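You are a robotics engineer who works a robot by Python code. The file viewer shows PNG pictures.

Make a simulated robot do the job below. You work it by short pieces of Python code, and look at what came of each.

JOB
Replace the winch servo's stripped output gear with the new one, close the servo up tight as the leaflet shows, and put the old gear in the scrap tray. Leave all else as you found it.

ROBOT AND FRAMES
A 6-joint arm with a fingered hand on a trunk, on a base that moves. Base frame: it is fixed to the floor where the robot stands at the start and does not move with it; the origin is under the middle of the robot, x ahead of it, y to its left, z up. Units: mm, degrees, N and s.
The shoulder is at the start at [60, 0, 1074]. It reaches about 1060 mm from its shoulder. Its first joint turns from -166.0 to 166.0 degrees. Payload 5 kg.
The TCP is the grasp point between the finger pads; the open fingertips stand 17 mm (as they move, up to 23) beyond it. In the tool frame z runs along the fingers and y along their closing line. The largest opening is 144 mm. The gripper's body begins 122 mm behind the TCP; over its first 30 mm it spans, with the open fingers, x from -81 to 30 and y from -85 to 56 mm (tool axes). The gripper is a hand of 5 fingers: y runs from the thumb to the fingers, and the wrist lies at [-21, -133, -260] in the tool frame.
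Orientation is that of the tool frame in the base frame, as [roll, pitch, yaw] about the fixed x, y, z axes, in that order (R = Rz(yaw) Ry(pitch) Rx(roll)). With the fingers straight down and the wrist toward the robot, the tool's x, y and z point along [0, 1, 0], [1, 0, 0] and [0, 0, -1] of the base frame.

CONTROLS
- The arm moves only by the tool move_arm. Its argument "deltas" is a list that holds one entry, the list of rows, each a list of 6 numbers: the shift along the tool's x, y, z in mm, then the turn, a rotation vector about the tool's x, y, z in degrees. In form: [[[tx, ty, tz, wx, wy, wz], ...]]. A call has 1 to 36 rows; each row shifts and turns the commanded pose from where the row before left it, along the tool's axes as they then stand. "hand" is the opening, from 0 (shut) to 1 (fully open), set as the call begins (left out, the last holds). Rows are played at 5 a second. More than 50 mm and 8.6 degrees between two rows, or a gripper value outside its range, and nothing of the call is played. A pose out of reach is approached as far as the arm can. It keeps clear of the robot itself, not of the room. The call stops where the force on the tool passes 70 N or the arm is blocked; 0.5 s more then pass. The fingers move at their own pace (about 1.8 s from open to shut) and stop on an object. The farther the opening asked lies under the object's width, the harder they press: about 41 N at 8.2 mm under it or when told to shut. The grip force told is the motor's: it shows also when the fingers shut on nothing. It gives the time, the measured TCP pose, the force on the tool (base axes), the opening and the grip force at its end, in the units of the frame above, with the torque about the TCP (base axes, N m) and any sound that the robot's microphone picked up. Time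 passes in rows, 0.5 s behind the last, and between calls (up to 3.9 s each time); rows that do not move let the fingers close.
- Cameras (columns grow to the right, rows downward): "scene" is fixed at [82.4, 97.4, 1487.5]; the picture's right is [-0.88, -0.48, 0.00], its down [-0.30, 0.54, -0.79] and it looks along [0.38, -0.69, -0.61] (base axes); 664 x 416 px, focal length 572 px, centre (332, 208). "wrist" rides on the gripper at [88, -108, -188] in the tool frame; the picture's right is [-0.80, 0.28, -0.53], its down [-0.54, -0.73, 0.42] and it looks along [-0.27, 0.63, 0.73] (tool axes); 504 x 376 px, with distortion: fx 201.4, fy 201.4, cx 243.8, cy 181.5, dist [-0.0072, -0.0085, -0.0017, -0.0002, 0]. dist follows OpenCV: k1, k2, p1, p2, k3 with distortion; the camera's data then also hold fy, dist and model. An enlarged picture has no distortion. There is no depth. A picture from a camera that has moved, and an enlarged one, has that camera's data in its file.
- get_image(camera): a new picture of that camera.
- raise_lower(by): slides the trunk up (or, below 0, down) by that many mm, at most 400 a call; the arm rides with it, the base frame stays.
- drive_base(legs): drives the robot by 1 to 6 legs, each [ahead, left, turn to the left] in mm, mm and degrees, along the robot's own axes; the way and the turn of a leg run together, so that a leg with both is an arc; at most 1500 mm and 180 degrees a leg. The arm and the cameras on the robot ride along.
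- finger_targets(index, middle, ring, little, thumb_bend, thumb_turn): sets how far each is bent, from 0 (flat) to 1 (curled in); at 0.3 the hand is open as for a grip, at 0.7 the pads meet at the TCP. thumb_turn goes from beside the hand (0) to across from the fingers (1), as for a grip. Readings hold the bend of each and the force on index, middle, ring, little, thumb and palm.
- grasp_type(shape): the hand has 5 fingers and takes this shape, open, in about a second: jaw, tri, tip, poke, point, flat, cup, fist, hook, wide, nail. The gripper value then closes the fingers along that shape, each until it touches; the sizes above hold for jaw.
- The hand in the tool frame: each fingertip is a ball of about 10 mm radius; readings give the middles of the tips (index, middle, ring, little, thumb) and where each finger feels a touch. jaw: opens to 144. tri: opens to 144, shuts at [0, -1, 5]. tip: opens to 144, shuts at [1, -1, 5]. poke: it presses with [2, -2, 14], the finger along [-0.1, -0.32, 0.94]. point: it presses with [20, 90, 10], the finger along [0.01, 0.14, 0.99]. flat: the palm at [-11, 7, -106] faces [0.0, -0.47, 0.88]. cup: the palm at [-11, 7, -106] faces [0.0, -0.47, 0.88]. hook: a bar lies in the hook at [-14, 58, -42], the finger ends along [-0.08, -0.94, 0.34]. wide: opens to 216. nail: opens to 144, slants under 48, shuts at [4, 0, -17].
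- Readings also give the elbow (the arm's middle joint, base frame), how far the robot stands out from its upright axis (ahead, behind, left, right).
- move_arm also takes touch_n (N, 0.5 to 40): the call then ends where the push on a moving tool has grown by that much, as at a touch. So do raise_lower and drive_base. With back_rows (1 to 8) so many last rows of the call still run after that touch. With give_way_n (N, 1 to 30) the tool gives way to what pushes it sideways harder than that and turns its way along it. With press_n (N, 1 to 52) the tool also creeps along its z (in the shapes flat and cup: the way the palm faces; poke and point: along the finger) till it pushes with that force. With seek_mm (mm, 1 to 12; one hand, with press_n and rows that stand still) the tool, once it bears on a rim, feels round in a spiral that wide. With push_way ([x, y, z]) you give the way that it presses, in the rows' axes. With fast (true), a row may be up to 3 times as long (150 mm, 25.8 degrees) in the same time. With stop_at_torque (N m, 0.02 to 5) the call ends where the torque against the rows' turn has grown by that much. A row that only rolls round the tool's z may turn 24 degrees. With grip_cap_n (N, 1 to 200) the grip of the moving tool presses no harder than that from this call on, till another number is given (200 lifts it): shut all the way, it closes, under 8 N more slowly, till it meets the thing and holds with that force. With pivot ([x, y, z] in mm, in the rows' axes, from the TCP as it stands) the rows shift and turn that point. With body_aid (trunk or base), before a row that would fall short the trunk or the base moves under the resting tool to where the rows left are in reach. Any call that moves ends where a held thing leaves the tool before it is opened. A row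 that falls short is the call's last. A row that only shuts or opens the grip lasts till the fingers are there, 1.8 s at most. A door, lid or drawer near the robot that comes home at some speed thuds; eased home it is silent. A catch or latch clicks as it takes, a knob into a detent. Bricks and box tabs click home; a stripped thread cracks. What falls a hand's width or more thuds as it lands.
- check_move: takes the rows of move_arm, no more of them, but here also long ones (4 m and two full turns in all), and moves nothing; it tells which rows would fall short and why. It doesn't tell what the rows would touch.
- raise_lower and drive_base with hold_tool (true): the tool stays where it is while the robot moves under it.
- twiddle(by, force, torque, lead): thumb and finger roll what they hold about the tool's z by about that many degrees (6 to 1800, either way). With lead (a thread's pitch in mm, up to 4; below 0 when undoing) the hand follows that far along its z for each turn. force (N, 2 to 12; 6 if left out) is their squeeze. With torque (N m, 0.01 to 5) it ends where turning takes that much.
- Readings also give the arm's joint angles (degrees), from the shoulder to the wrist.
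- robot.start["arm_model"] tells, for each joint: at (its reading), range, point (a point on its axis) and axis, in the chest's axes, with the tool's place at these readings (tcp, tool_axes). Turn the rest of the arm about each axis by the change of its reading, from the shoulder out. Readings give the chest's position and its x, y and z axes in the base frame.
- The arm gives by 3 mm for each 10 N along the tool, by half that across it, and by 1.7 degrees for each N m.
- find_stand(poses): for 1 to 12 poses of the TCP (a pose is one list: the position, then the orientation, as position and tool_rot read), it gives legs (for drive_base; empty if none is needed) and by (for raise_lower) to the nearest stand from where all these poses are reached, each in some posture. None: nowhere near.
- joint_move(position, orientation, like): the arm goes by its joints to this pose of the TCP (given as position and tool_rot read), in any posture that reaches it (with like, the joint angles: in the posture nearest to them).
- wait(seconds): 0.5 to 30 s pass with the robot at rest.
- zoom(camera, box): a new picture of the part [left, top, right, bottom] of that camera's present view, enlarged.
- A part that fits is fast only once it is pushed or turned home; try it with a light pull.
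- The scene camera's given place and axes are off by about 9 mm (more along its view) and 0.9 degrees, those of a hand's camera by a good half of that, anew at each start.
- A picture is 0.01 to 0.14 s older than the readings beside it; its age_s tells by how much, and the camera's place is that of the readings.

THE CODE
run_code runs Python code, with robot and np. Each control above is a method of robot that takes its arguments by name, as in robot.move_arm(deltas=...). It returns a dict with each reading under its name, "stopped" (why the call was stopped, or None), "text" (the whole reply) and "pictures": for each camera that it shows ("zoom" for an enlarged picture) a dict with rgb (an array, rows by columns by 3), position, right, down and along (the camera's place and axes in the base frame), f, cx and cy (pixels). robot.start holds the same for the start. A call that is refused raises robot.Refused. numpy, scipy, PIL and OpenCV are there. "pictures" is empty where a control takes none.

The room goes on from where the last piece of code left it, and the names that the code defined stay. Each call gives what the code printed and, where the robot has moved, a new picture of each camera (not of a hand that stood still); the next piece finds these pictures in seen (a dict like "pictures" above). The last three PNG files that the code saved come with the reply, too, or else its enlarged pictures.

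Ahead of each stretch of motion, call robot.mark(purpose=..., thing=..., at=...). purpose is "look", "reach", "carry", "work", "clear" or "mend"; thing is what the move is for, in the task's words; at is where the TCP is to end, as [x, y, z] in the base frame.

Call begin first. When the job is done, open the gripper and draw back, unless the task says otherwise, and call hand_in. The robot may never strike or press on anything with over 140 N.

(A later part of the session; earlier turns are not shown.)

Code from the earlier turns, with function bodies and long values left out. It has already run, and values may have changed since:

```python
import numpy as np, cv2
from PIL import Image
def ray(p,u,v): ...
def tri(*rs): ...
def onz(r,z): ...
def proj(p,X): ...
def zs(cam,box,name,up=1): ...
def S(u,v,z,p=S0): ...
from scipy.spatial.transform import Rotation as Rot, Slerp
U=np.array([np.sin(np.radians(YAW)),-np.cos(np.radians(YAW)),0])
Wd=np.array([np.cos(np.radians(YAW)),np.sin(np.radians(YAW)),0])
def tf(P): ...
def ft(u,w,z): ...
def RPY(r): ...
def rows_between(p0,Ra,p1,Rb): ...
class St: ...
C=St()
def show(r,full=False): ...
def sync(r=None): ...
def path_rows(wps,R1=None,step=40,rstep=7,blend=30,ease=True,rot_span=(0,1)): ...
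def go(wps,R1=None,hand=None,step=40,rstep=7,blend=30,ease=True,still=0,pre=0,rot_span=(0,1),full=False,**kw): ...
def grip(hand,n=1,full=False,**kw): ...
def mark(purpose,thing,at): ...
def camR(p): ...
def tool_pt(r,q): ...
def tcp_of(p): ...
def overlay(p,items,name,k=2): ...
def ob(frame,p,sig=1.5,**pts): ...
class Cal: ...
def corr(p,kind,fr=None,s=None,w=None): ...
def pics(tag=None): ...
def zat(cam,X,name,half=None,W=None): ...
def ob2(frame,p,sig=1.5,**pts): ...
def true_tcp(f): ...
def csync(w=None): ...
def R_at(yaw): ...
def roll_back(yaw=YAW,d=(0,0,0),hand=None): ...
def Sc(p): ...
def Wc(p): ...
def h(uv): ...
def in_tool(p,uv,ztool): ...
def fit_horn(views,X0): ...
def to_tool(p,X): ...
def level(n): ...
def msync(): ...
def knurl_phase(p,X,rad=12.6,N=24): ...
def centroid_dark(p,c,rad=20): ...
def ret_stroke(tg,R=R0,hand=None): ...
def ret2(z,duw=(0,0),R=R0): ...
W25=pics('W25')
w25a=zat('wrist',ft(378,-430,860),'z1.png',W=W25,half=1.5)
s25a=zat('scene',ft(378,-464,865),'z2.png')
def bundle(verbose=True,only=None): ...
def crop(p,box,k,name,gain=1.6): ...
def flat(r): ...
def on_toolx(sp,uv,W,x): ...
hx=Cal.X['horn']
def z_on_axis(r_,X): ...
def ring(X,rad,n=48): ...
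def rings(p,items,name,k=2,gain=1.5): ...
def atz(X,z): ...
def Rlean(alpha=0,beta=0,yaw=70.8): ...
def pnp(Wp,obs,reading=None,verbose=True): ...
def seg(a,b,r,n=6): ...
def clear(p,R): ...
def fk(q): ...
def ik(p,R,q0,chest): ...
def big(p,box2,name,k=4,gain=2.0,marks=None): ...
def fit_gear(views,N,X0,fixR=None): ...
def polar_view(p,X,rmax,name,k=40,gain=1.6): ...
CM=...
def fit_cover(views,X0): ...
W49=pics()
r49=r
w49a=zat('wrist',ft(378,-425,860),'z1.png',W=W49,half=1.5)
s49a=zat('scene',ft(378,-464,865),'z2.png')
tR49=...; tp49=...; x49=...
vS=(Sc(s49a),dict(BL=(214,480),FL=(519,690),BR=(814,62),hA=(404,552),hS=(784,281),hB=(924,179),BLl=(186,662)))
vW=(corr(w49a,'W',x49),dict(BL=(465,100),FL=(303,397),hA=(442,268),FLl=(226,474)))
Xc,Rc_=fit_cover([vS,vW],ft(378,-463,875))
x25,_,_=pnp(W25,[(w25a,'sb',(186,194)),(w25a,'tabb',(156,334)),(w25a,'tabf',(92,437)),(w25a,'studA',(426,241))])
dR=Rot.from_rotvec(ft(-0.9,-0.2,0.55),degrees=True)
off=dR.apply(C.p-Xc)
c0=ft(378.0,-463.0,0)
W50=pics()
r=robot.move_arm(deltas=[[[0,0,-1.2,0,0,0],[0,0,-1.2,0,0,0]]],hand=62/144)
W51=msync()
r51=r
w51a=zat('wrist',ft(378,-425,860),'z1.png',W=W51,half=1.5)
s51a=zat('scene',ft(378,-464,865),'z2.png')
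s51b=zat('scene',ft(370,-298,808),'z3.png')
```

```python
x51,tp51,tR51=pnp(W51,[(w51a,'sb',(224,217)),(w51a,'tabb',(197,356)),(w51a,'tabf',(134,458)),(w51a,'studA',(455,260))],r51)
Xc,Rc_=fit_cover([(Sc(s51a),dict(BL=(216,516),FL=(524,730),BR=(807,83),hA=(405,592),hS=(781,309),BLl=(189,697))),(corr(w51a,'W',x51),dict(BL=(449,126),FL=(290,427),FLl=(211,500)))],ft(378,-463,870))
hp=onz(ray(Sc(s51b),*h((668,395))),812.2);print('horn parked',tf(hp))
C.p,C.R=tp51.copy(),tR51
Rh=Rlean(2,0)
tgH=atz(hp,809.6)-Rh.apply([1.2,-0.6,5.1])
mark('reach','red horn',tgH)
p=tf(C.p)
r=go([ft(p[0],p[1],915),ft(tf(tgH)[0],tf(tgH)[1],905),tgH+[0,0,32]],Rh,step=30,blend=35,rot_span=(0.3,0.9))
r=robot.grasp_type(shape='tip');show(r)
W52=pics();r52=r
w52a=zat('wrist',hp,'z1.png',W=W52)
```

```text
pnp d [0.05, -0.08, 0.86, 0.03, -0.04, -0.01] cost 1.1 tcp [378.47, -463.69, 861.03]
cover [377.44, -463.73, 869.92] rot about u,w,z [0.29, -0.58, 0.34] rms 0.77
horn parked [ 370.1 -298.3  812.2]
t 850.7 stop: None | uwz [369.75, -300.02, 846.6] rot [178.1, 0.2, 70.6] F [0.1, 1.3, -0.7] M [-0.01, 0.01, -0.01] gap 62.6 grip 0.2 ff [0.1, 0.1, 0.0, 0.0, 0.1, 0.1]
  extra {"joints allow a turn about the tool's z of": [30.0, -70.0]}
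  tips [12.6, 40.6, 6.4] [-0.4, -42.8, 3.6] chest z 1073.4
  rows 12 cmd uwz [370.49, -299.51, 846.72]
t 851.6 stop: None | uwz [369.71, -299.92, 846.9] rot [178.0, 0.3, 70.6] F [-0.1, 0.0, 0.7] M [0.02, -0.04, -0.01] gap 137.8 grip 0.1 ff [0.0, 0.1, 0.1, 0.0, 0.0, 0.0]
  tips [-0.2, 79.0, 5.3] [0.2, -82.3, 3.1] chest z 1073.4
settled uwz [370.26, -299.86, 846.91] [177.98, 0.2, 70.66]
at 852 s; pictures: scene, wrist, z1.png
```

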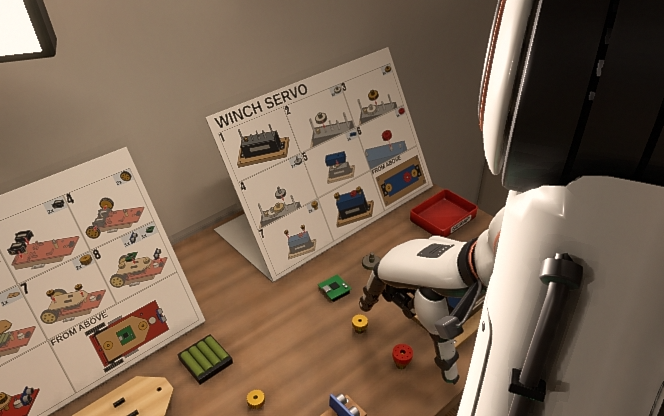

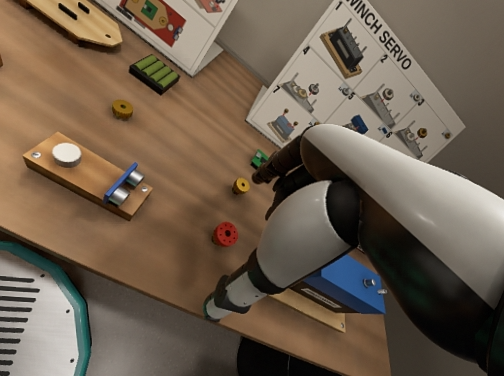

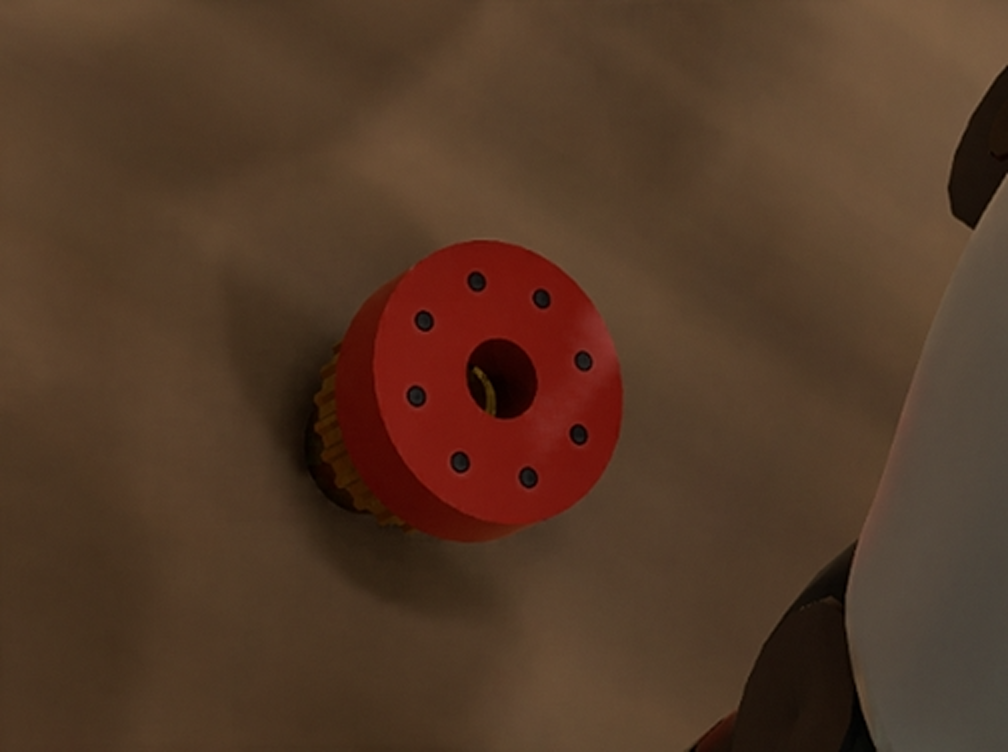

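```python
x52,tp52,tR52=pnp(W52,[(w52a,hp,(502,378))],r52)
C.p,C.R=tp52.copy(),tR52
tgH=hp-Rh.apply([1.2,-0.6,3.3]);print(tf(tgH))
r=go([tgH+[0,0,14],tgH],Rh,hand=40/144,step=3,ease=False,blend=5,still=1)
W53=pics();r53=r
w53a=zat('wrist',hp,'z1.png',W=W53);s53a=zat('scene',hp,'z2.png')
```

```text
pnp d [0.55, -0.22, 0.05, -0.0, -0.01, -0.0] cost 0.4 tcp [370.85, -299.88, 846.96]
[ 370.6 -299.5  815.5]
t 854.4 stop: None | uwz [369.81, -302.01, 813.8] rot [178.0, 0.3, 70.6] F [-0.2, 0.6, -0.5] M [0.01, 0.01, -0.03] gap 40.7 grip 0.1 ff [0.0, 0.1, 0.0, 0.0, 0.1, 0.0]
  extra {"joints allow a turn about the tool's z of": [30.0, -70.0]}
  tips [0.4, 29.8, 5.8] [-0.6, -31.1, 4.3] chest z 1073.4
  rows 12 cmd uwz [370.55, -299.51, 815.52]
settled uwz [371.58, -300.3, 813.79] [177.97, 0.1, 70.63]
at 854 s; pictures: scene, wrist, z1.png, z2.png
```

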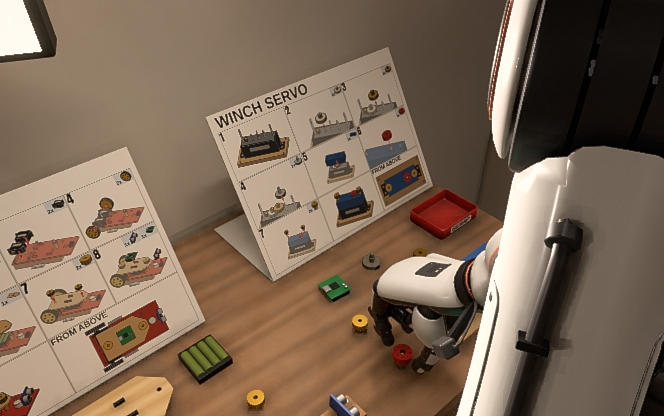

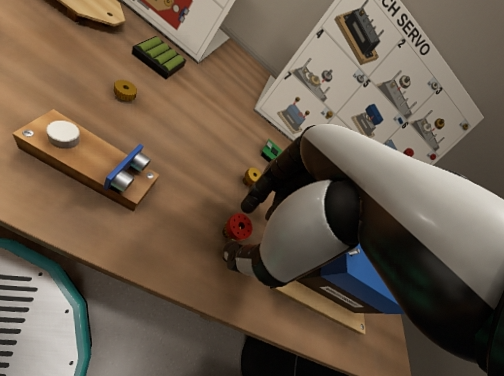

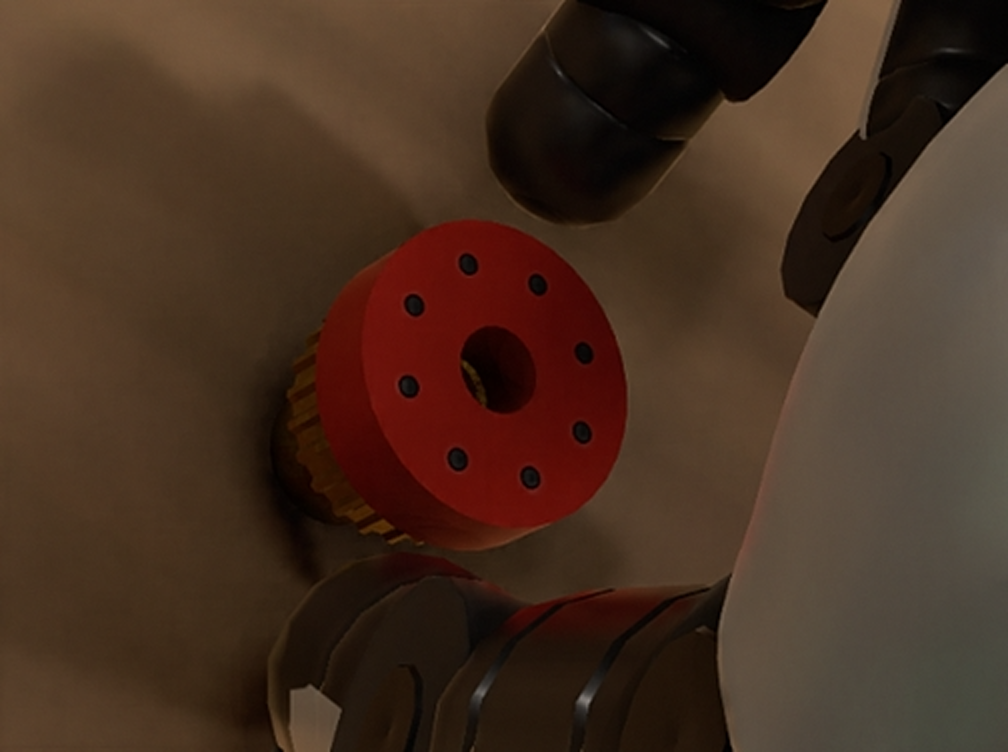

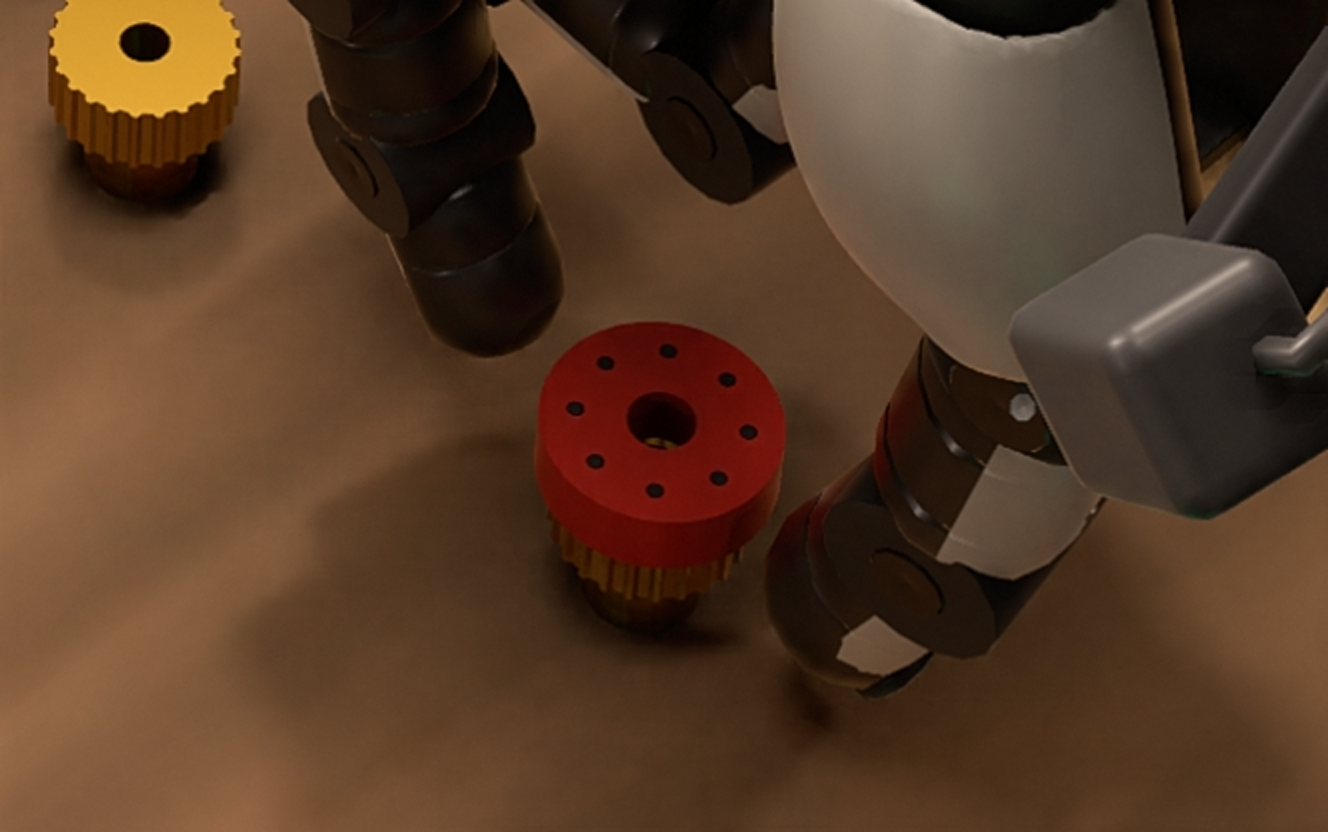

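```python
import inspect
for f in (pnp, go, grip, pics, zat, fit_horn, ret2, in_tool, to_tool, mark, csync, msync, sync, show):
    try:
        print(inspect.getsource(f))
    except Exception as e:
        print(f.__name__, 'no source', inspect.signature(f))
x,tp,tR=pnp(W53,[(w53a,hp,(498,369))],r53)
print(x, tf(tp), tR.T@(hp-tp))
print(tf(C.p))
```

```text
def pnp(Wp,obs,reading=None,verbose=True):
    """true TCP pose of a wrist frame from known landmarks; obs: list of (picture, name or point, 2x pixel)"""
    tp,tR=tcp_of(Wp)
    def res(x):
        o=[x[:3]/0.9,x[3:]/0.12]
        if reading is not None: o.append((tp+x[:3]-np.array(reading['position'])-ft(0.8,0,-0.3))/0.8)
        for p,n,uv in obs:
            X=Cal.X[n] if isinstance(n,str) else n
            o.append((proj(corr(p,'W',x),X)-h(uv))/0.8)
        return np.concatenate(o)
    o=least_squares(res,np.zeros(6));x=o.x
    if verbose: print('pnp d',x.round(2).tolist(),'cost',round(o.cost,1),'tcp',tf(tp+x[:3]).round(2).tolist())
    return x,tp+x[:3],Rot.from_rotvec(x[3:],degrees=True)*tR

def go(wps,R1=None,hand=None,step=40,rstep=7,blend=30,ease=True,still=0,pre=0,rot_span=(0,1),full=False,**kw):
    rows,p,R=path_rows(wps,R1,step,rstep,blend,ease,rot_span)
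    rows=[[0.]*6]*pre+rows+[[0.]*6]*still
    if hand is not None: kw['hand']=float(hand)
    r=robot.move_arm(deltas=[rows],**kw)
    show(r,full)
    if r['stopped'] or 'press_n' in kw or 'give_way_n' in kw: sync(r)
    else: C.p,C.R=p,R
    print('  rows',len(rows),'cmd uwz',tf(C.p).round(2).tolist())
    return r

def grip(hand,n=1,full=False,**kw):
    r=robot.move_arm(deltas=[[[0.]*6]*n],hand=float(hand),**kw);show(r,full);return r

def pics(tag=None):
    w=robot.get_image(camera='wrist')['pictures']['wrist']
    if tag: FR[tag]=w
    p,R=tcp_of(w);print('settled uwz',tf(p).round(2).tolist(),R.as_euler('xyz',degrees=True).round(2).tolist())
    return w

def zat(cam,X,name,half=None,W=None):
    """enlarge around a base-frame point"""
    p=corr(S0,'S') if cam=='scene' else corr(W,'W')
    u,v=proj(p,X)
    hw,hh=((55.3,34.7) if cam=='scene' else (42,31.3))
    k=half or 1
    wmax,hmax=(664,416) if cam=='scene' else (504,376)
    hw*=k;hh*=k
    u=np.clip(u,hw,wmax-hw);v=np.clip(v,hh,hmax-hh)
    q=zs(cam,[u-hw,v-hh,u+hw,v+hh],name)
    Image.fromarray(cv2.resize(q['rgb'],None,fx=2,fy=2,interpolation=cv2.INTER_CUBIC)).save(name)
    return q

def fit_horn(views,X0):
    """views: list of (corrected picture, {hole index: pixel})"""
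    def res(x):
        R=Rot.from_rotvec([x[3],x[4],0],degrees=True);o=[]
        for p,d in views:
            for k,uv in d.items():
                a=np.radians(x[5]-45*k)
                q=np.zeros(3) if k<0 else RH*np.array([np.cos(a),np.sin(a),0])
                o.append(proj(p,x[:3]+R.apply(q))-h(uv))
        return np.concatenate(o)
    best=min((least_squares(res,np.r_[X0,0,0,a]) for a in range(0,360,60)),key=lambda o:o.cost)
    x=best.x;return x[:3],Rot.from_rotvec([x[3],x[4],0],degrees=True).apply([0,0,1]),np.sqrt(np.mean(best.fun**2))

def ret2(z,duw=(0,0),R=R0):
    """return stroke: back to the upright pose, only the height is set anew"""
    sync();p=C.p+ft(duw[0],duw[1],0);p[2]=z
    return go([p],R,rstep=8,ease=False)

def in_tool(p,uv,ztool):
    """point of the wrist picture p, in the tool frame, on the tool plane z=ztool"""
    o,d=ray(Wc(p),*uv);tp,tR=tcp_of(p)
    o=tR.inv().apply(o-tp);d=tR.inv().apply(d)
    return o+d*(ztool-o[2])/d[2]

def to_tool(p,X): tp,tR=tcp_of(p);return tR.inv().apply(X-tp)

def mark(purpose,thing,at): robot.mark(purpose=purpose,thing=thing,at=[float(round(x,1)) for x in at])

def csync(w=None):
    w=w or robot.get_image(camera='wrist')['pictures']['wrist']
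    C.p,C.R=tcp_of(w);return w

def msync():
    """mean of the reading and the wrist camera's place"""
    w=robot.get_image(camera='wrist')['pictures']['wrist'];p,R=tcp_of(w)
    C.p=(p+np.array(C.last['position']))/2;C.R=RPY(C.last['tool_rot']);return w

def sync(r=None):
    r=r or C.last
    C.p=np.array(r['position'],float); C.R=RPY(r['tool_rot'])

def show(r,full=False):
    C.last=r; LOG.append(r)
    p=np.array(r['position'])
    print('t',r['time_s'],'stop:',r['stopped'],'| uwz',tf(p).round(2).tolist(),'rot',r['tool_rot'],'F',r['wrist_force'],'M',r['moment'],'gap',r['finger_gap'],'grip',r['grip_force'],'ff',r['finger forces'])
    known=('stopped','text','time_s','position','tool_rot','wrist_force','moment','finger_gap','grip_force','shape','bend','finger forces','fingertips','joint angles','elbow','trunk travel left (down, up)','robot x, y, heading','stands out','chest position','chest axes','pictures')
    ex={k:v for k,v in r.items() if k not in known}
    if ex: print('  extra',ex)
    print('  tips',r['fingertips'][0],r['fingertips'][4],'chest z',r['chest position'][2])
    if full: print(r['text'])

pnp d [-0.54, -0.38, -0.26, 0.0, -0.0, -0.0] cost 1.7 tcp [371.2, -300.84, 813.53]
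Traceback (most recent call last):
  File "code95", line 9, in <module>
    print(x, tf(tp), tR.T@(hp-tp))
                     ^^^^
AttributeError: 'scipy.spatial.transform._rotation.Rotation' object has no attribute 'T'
at 854 s; pictures: none, as the robot has not moved
```

```python
print('horn in tool',tR.inv().apply(hp-tp).round(2))
print(tf(C.p), C.R.as_euler('xyz',degrees=True), C.last['fingertips'])
W=pics()
q=zat('wrist',hp,'a.png',half=1.5,W=W)
q=zat('scene',hp,'b.png',half=1)
Image.fromarray(cv2.resize(robot.get_image(camera='scene')['pictures']['scene']['rgb'],None,fx=2,fy=2,interpolation=cv2.INTER_CUBIC)).save('c.png')
```

```text
horn in tool [ 2.5 -1.2  1.3]
[ 370.6 -299.5  815.5] [178.    0.   70.8] [[0.4, 29.8, 5.8], [-12.9, -5.0, -67.3], [-34.8, -9.5, -78.7], [-51.3, -12.2, -88.2], [-0.6, -31.1, 4.3]]
settled uwz [371.58, -300.3, 813.79] [177.97, 0.1, 70.63]
at 854 s; pictures: a.png, b.png, c.png
```

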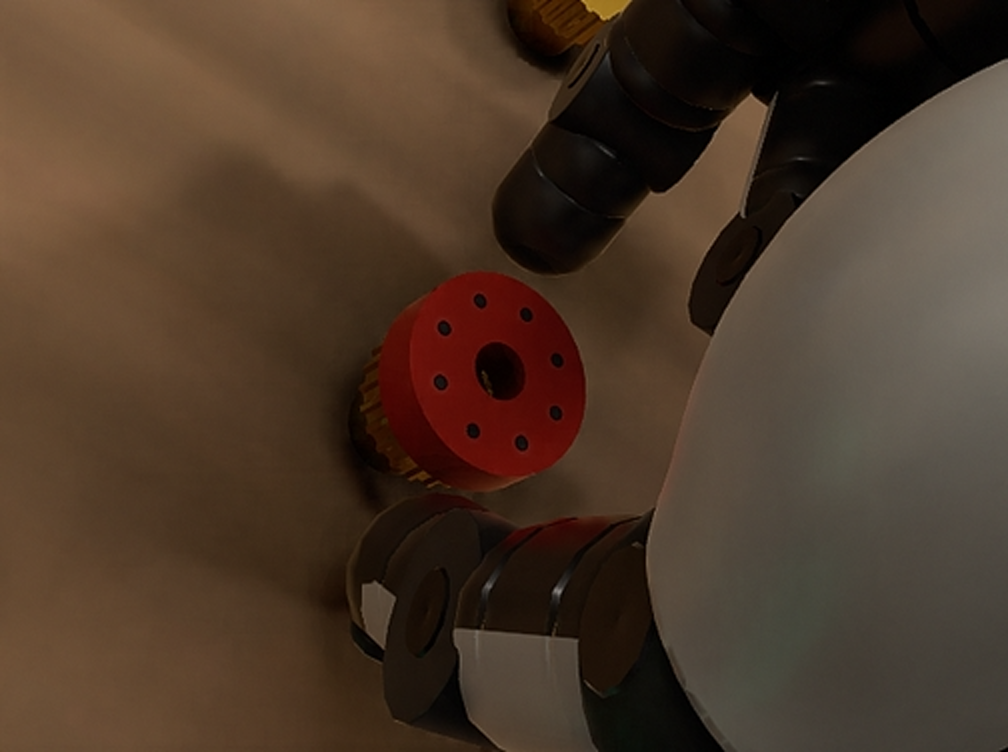

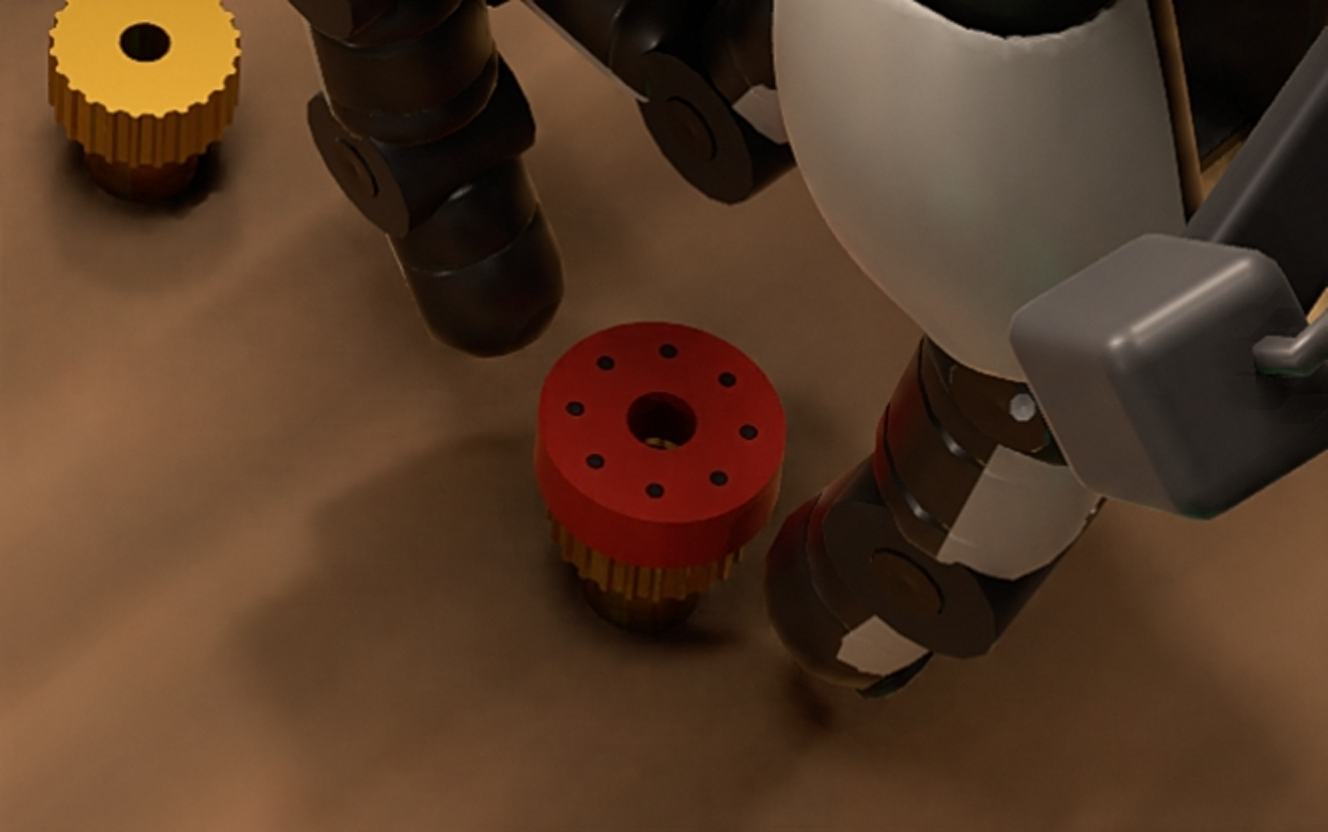

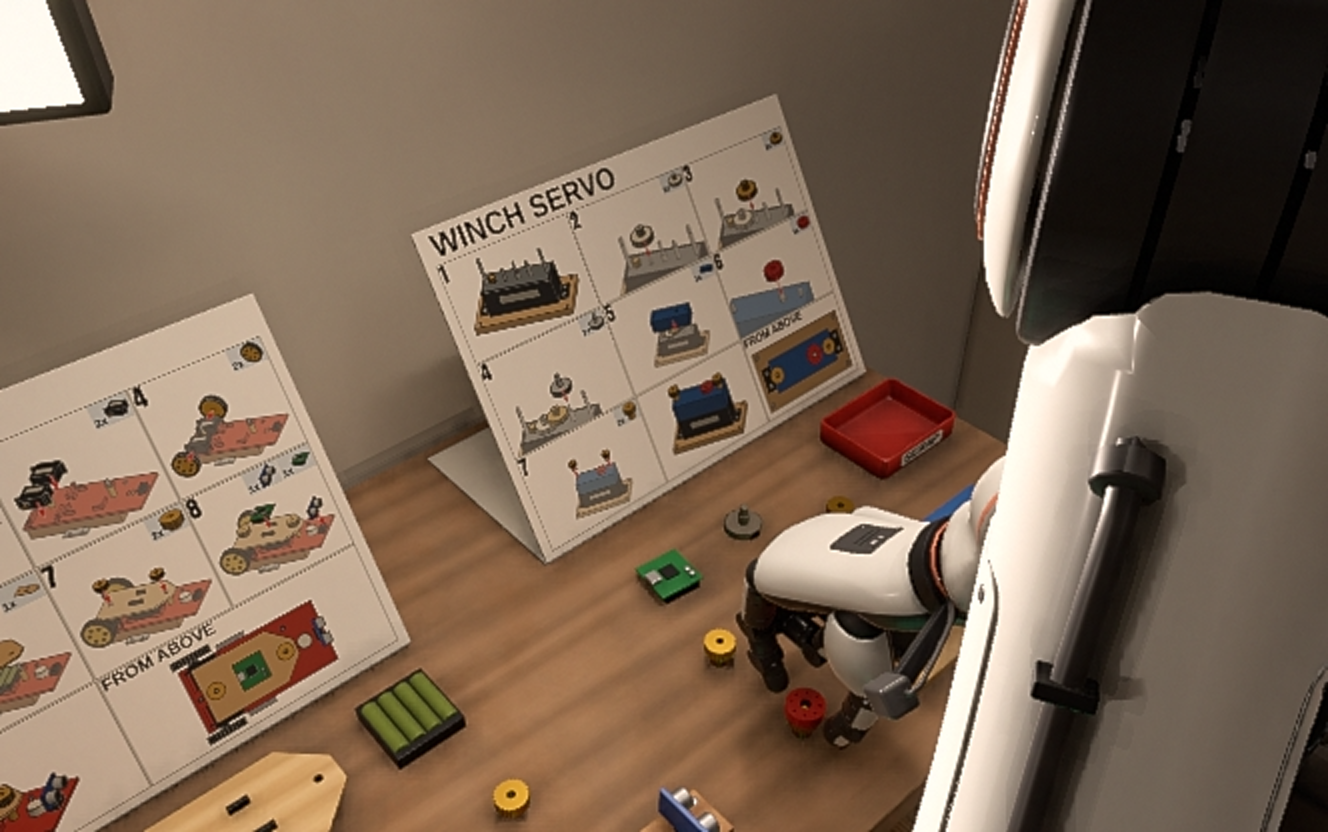

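```python
mark('reach','horn',hp+ft(0,0,3.3))
d=C.R.apply([1.3,-0.6,-2.0])
r=go([C.p+d],Rh,ease=False)
r=grip(0,n=2,grip_cap_n=16)
W54=pics();r54=C.last
w54a=zat('wrist',hp,'a.png',half=1.0,W=W54)
s54a=zat('scene',hp,'b.png',half=1)
```

```text
t 854.8 stop: None | uwz [370.22, -297.73, 817.4] rot [178.0, 0.3, 70.6] F [-0.2, -0.5, -0.2] M [-0.02, 0.02, 0.01] gap 40.3 grip 0.0 ff [0.0, 0.0, 0.1, 0.1, 0.0, 0.0]
  extra {"joints allow a turn about the tool's z of": [30.0, -70.0]}
  tips [0.4, 29.8, 5.8] [-0.6, -31.1, 4.3] chest z 1073.2
  rows 1 cmd uwz [369.88, -298.21, 817.5]
t 856.5 stop: None | uwz [370.05, -297.58, 817.0] rot [178.1, 0.3, 70.6] F [0.3, 0.1, -0.1] M [0.04, 0.03, -0.02] gap 24.3 grip 16.3 ff [14.6, 0.1, 0.1, 0.0, 14.7, 0.0]
  extra {'mean force': [-0.13, 0.0, 0.15], 'touch': [[-0.1, 13.9, 5.6], None, None, None, [0.8, -14.9, 4.0]], "joints allow a turn about the tool's z of": [30.0, -70.0]}
  tips [0.8, 20.8, 4.8] [1.3, -24.2, 4.3] chest z 1073.2
settled uwz [369.16, -298.6, 816.02] [178.06, 0.17, 70.65]
at 857 s; pictures: scene, wrist, a.png, b.png
```

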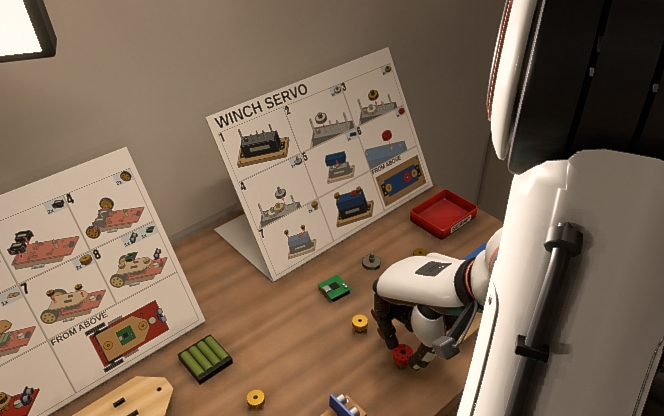

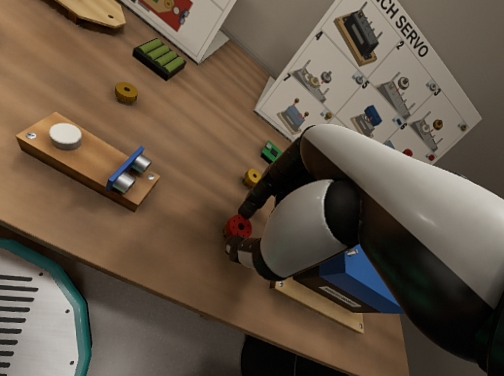

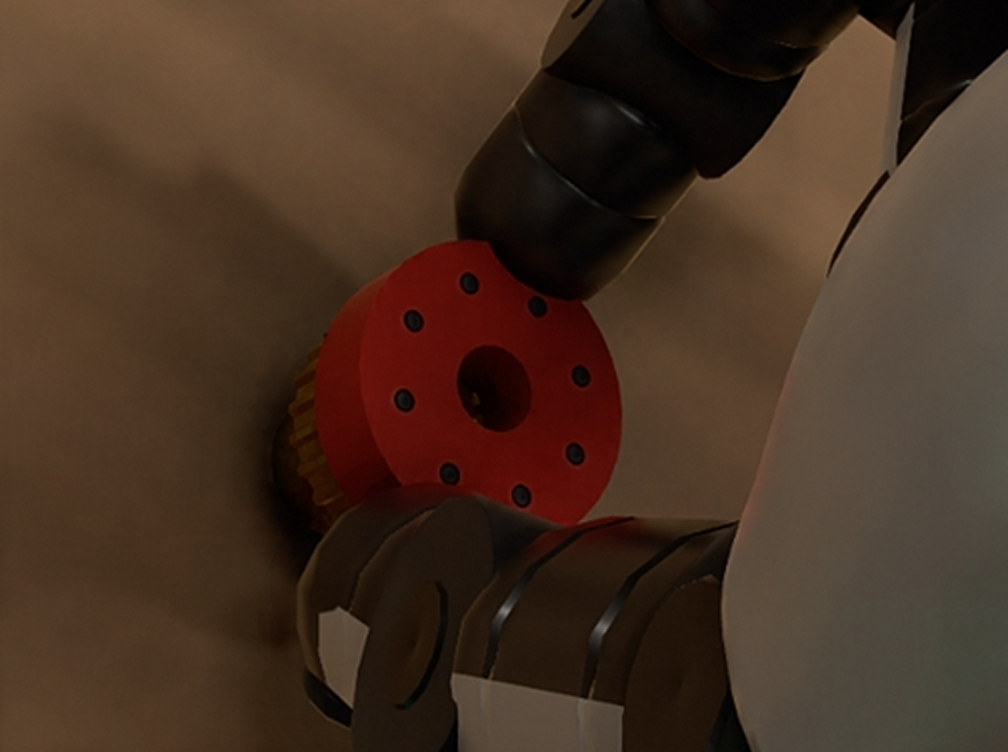

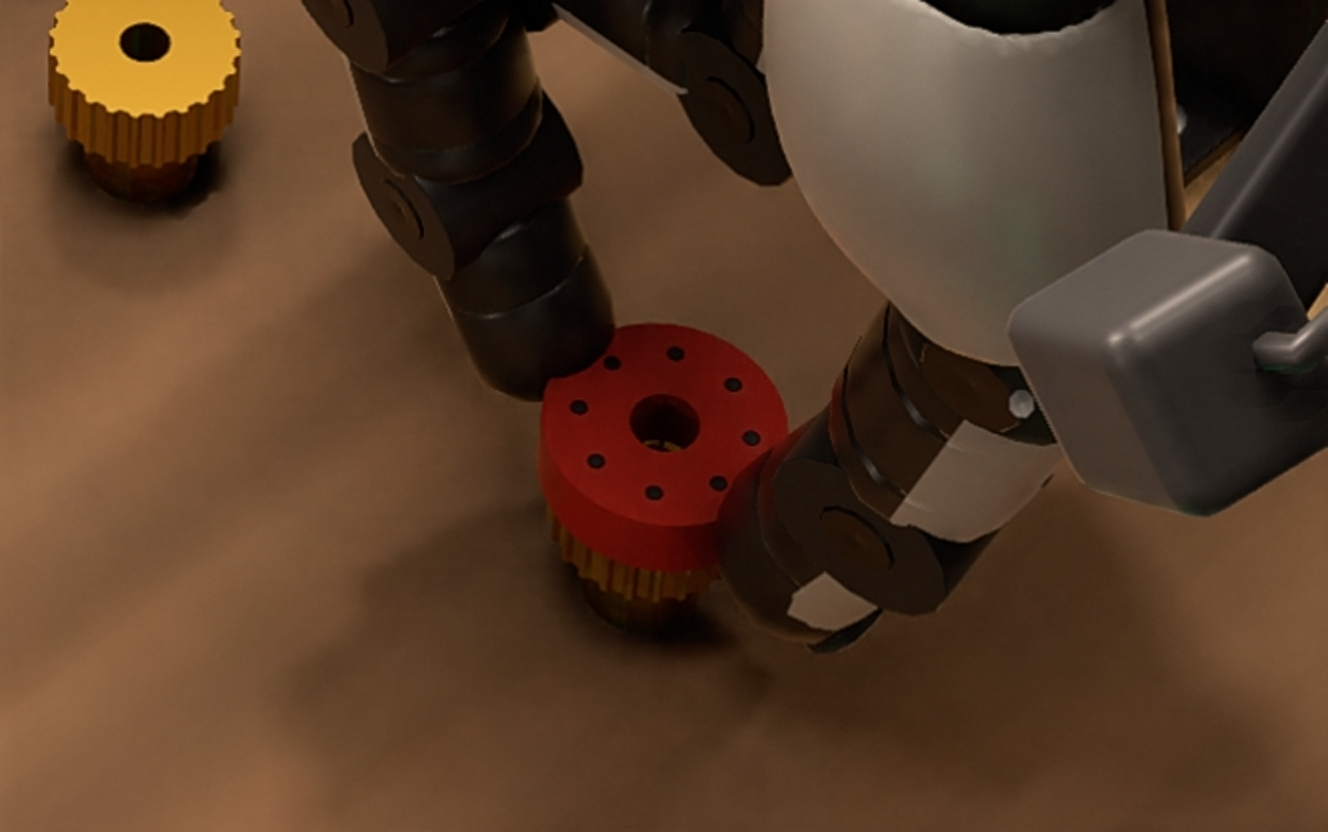

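```python
print(tf(hx))
tg=hx+ft(0.5,-1.0,0);tg[2]=901
mark('carry','horn',tg)
p0=C.p.copy()
r=go([atz(p0,918),atz(tg,918),tg],Rh,step=30,blend=35,still=1)
W55=pics();r55=C.last
w55a=zat('wrist',atz(hx,890),'a.png',half=1.0,W=W55)
s55a=zat('scene',atz(hx,890),'b.png',half=1)
s55n=zat('scene',hp,'c.png',half=1)
```

```text
[ 377.9 -486.4  881.5]
t 859.7 stop: None | uwz [377.94, -487.65, 900.4] rot [178.1, -0.2, 70.7] F [0.4, -0.1, -0.2] M [-0.01, 0.02, 0.02] gap 24.3 grip 15.8 ff [14.5, 0.0, 0.0, 0.1, 14.5, 0.0]
  extra {'touch': [[-0.3, 14.4, 4.0], None, None, None, [1.2, -15.3, 3.9]], "joints allow a turn about the tool's z of": [50.0, -60.0]}
  tips [0.8, 20.8, 4.8] [1.3, -24.2, 4.3] chest z 1074.3
  rows 14 cmd uwz [378.43, -487.42, 901.0]
settled uwz [380.14, -488.39, 900.11] [178.03, -0.4, 70.74]
at 860 s; pictures: scene, wrist, a.png, b.png, c.png
```

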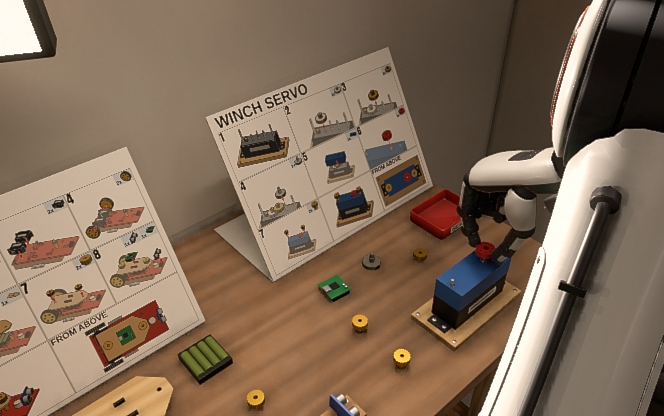

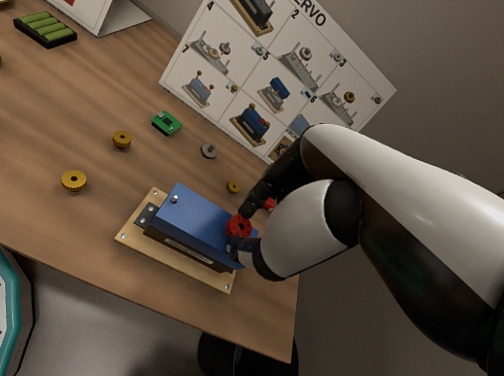

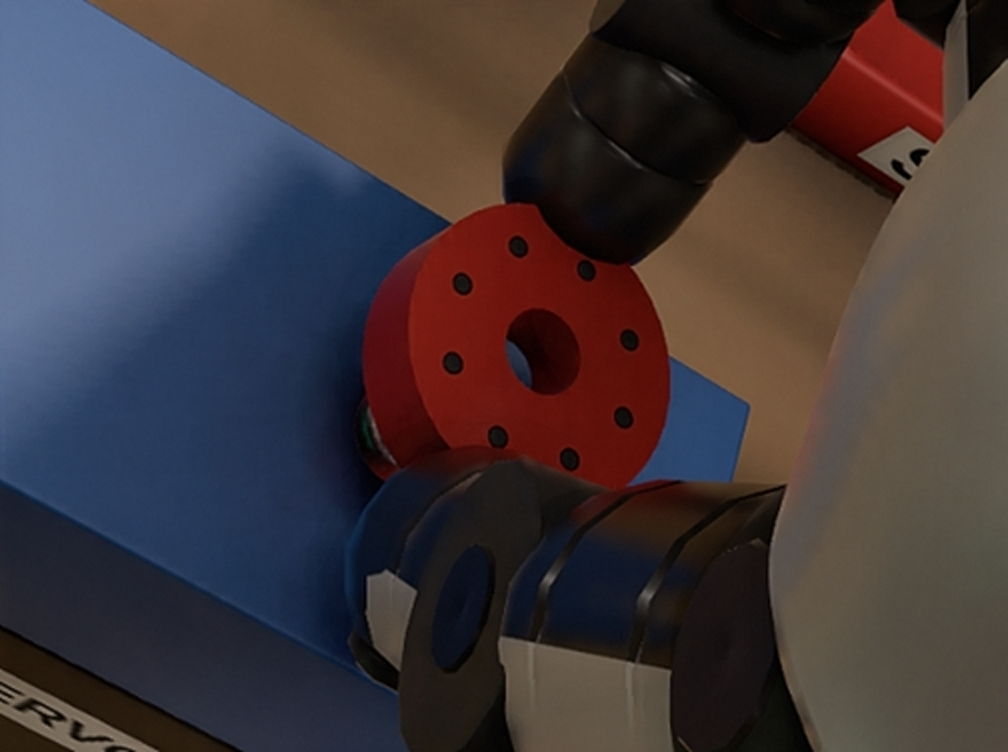

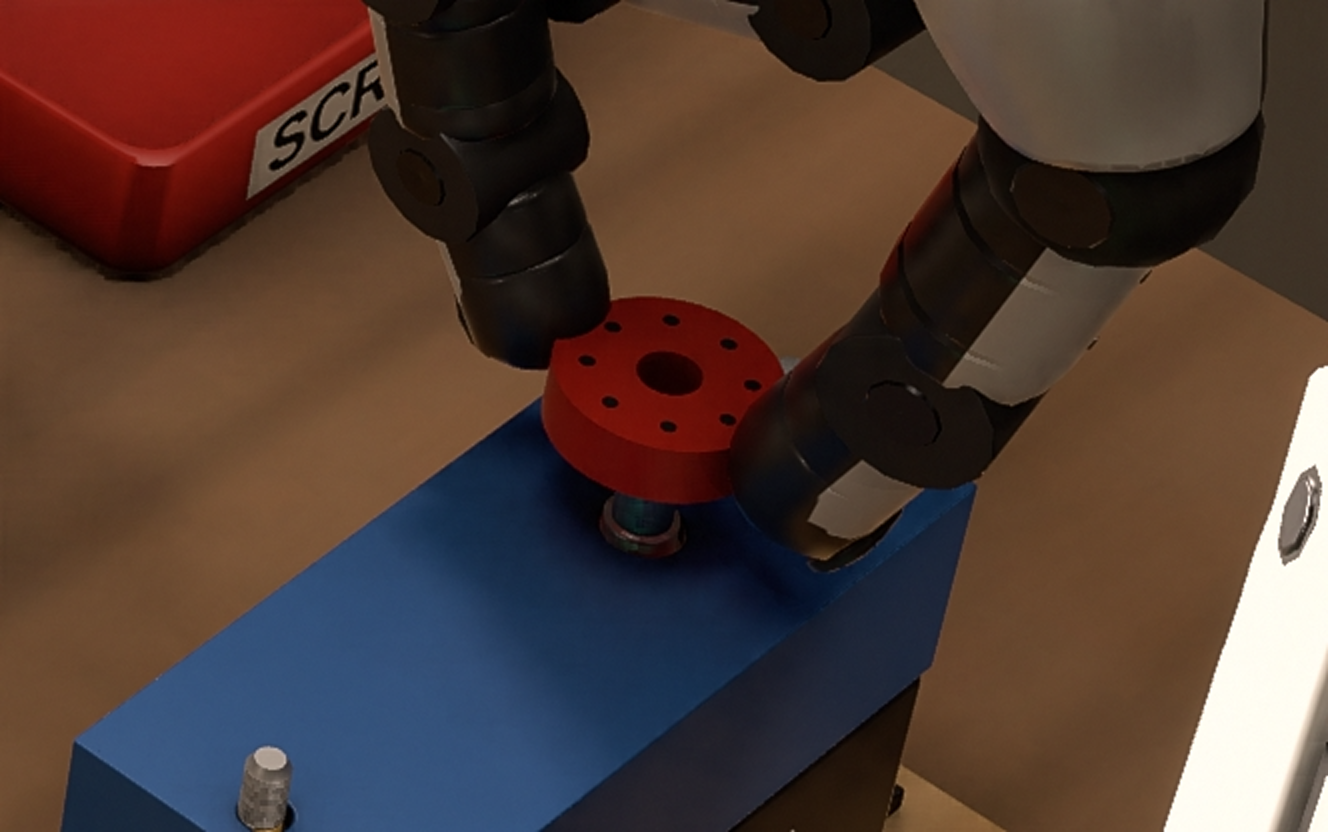

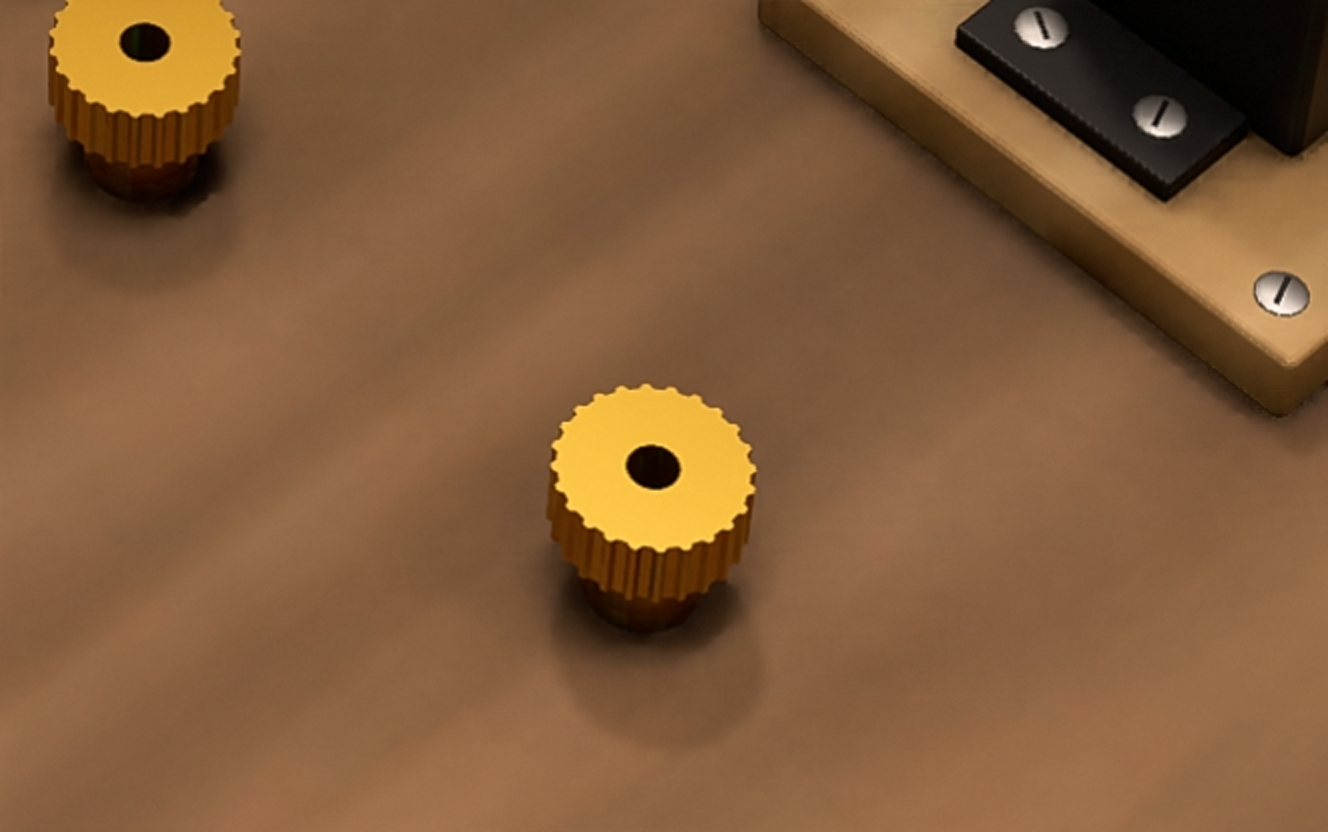

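```python
print({k:tf(v).round(1).tolist() for k,v in Cal.X.items()})
w55b=zat('wrist',(Cal.X['studA']+Cal.X['sf']+Cal.X['sb'])/3,'a.png',half=1.2,W=W55)
w55c=zat('wrist',Cal.X['sfr'],'b.png',half=1.0,W=W55)
for n in ('studA','sb','sf','tabb','tabf'): print(n,(np.array(proj(corr(w55b,'W'),Cal.X[n]))*2).round(0))
print('sfr',(np.array(proj(corr(w55c,'W'),Cal.X['sfr']))*2).round(0))
```

```text
{'dkBL': [398.5, -405.6, 835.9], 'dkFL': [356.8, -405.7, 836.4], 'gear': [804.0, -190.7, 806.6], 'horn': [377.9, -486.4, 881.5], 'l1': [634.8, -258.2, 784.9], 'l1back': [824.7, -256.6, 783.2], 'l1top': [783.4, -258.0, 1045.8], 'l2': [636.7, -123.0, 784.9], 'l2a': [683.4, -113.8, 867.6], 'l2b': [682.3, -113.7, 866.6], 'l2back': [828.1, -122.4, 783.1], 'l2in': [639.6, -113.8, 792.0], 'lidBL': [402.1, -400.4, 870.1], 'lidBR': [402.6, -525.6, 870.1], 'lidFL': [352.8, -400.8, 870.1], 'lidFR': [353.6, -526.0, 870.0], 'lidlowFL': [352.9, -401.1, 836.2], 'lidlowFR': [353.3, -526.3, 836.2], 'nut3': [461.4, -98.3, 795.6], 'nutA': [377.6, -408.2, 893.3], 'nutA2': [377.6, -408.3, 894.2], 'nutB': [378.0, -517.1, 893.3], 'nutL': [507.4, -492.9, 795.6], 'parkA': [370.2, -297.7, 803.3], 'parkB': [460.2, -297.8, 803.3], 'pin1': [377.8, -441.5, 856.7], 'pin2': [377.7, -463.8, 864.9], 'sb': [414.6, -383.3, 792.6], 'scr': [369.5, -186.9, 803.1], 'sf': [340.7, -383.5, 792.6], 'sfr': [341.1, -543.2, 792.6], 'studA': [377.7, -408.2, 880.2], 'studB': [378.0, -516.8, 880.2], 'tabR': [388.5, -535.8, 796.5], 'tabb': [387.7, -391.3, 796.3], 'tabf': [367.7, -391.4, 796.5]}
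studA [757. 262.]
sb [558. 218.]
sf [238. 652.]
tabb [511. 378.]
tabf [428. 495.]
sfr [509. 371.]
at 860 s; pictures: a.png, b.png
```

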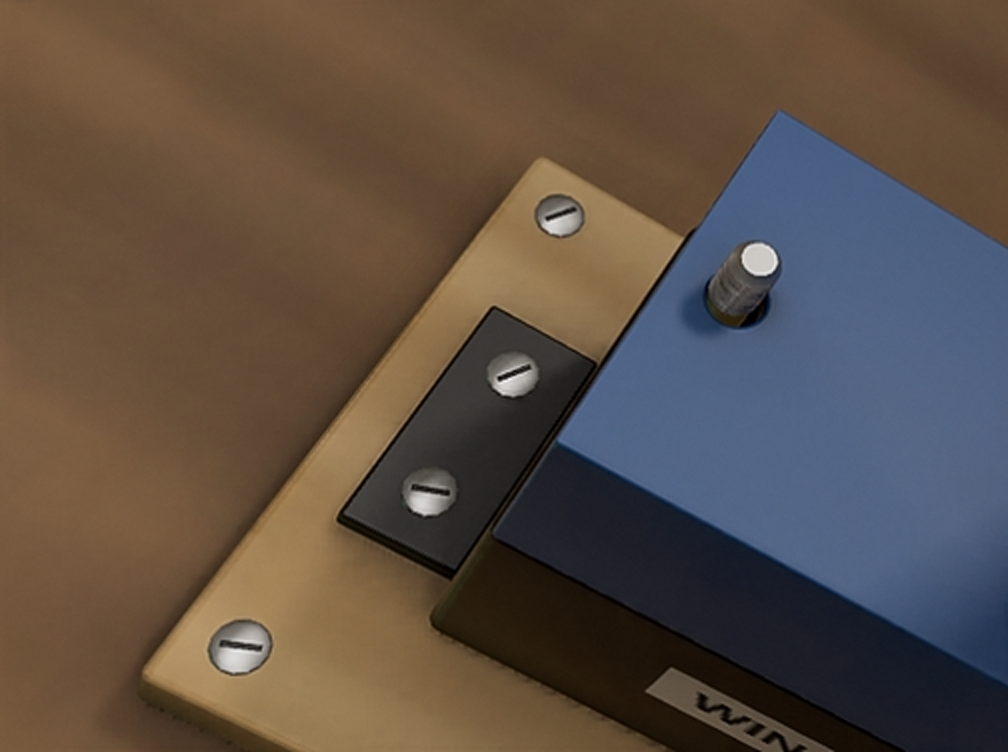

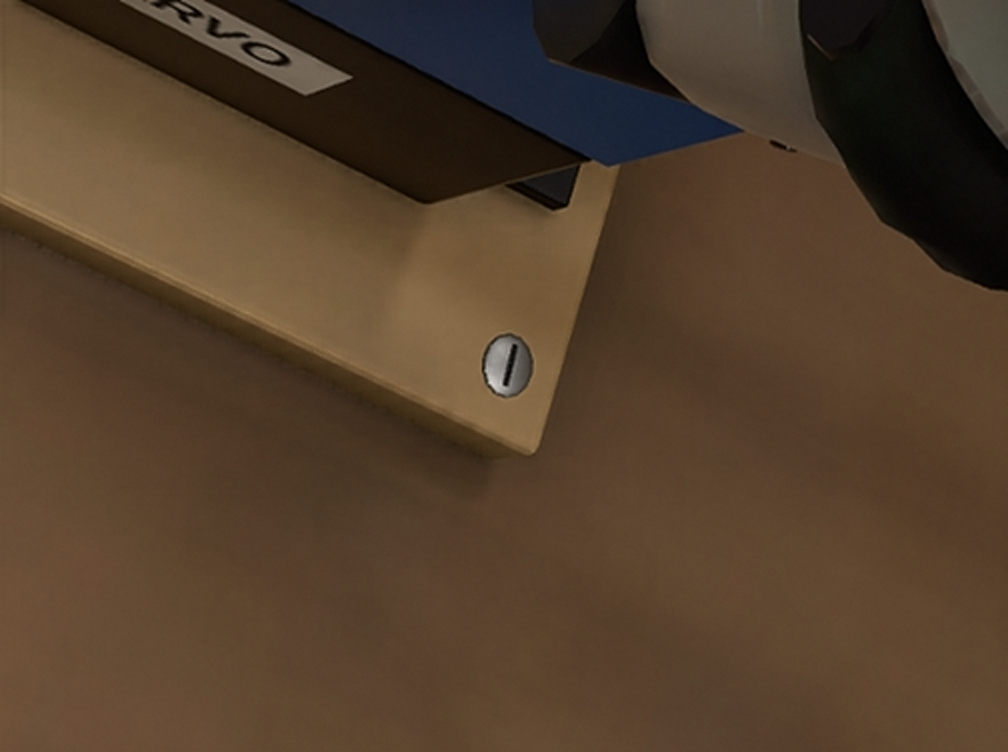

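```python
x55,tp55,tR55=pnp(W55,[(w55b,'studA',(760,258.5)),(w55b,'sb',(561,213.5)),(w55b,'sf',(241,646)),(w55b,'tabb',(514,373.5)),(w55b,'tabf',(431,490)),(w55c,'sfr',(510.5,365))],r55)
vw={0:(518,245),1:(586,270),2:(629,339),3:(623.5,416.5),4:(569.5,458),5:(498,436),6:(452.5,362.5),7:(462.5,283),-1:(543,350.5)}
vs={0:(611.5,326.5),1:(670.5,319.5),2:(728.5,344),3:(752,385),4:(727,419),5:(668,426),6:(610,402),7:(587,360),-1:(669.5,373)}
best=None
for k in range(8):
    v2={((i+k)%8 if i>=0 else -1):uv for i,uv in vs.items()}
    X,n,e=fit_horn([(corr(w55a,'W',x55),vw),(Sc(s55a),v2)],atz(hx,897))
    if best is None or e<best[2]: best=(X,n,e,k)
X,n,e,k=best
print(tf(X).round(2),'normal uw',np.degrees([n@U,n@Wd]).round(2),'rms',e,k)
print('in tool',tR55.inv().apply(X-tp55).round(2))
print('bottom',tf(X-9*n).round(2), 'target',tf(hx))
Xs,ns,es=fit_horn([(Sc(s55a),vs)],atz(hx,897));print('scene only',tf(Xs).round(2),np.degrees([ns@U,ns@Wd]).round(2),es)
Xs,ns,es=fit_horn([(corr(w55a,'W',x55),vw)],atz(hx,897));print('wrist only',tf(Xs).round(2),np.degrees([ns@U,ns@Wd]).round(2),es)
```

```text
pnp d [-0.52, 0.29, -0.03, -0.01, 0.05, 0.01] cost 1.6 tcp [379.55, -488.29, 900.08]
[ 378.4 -486.8  897. ] normal uw [-0.  -0.8] rms 0.4734124249921554 1
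in tool [ 1.5 -1.2  3. ]
bottom [ 378.4 -486.6  888. ] target [ 377.9 -486.4  881.5]
scene only [ 381.4 -491.9  892.1] [-0.6 -0.4] 0.1419200518844314
wrist only [ 379.8 -487.9  894.5] [-0.5 -0.2] 0.14973361709257388
at 860 s; pictures: none, as the robot has not moved
```

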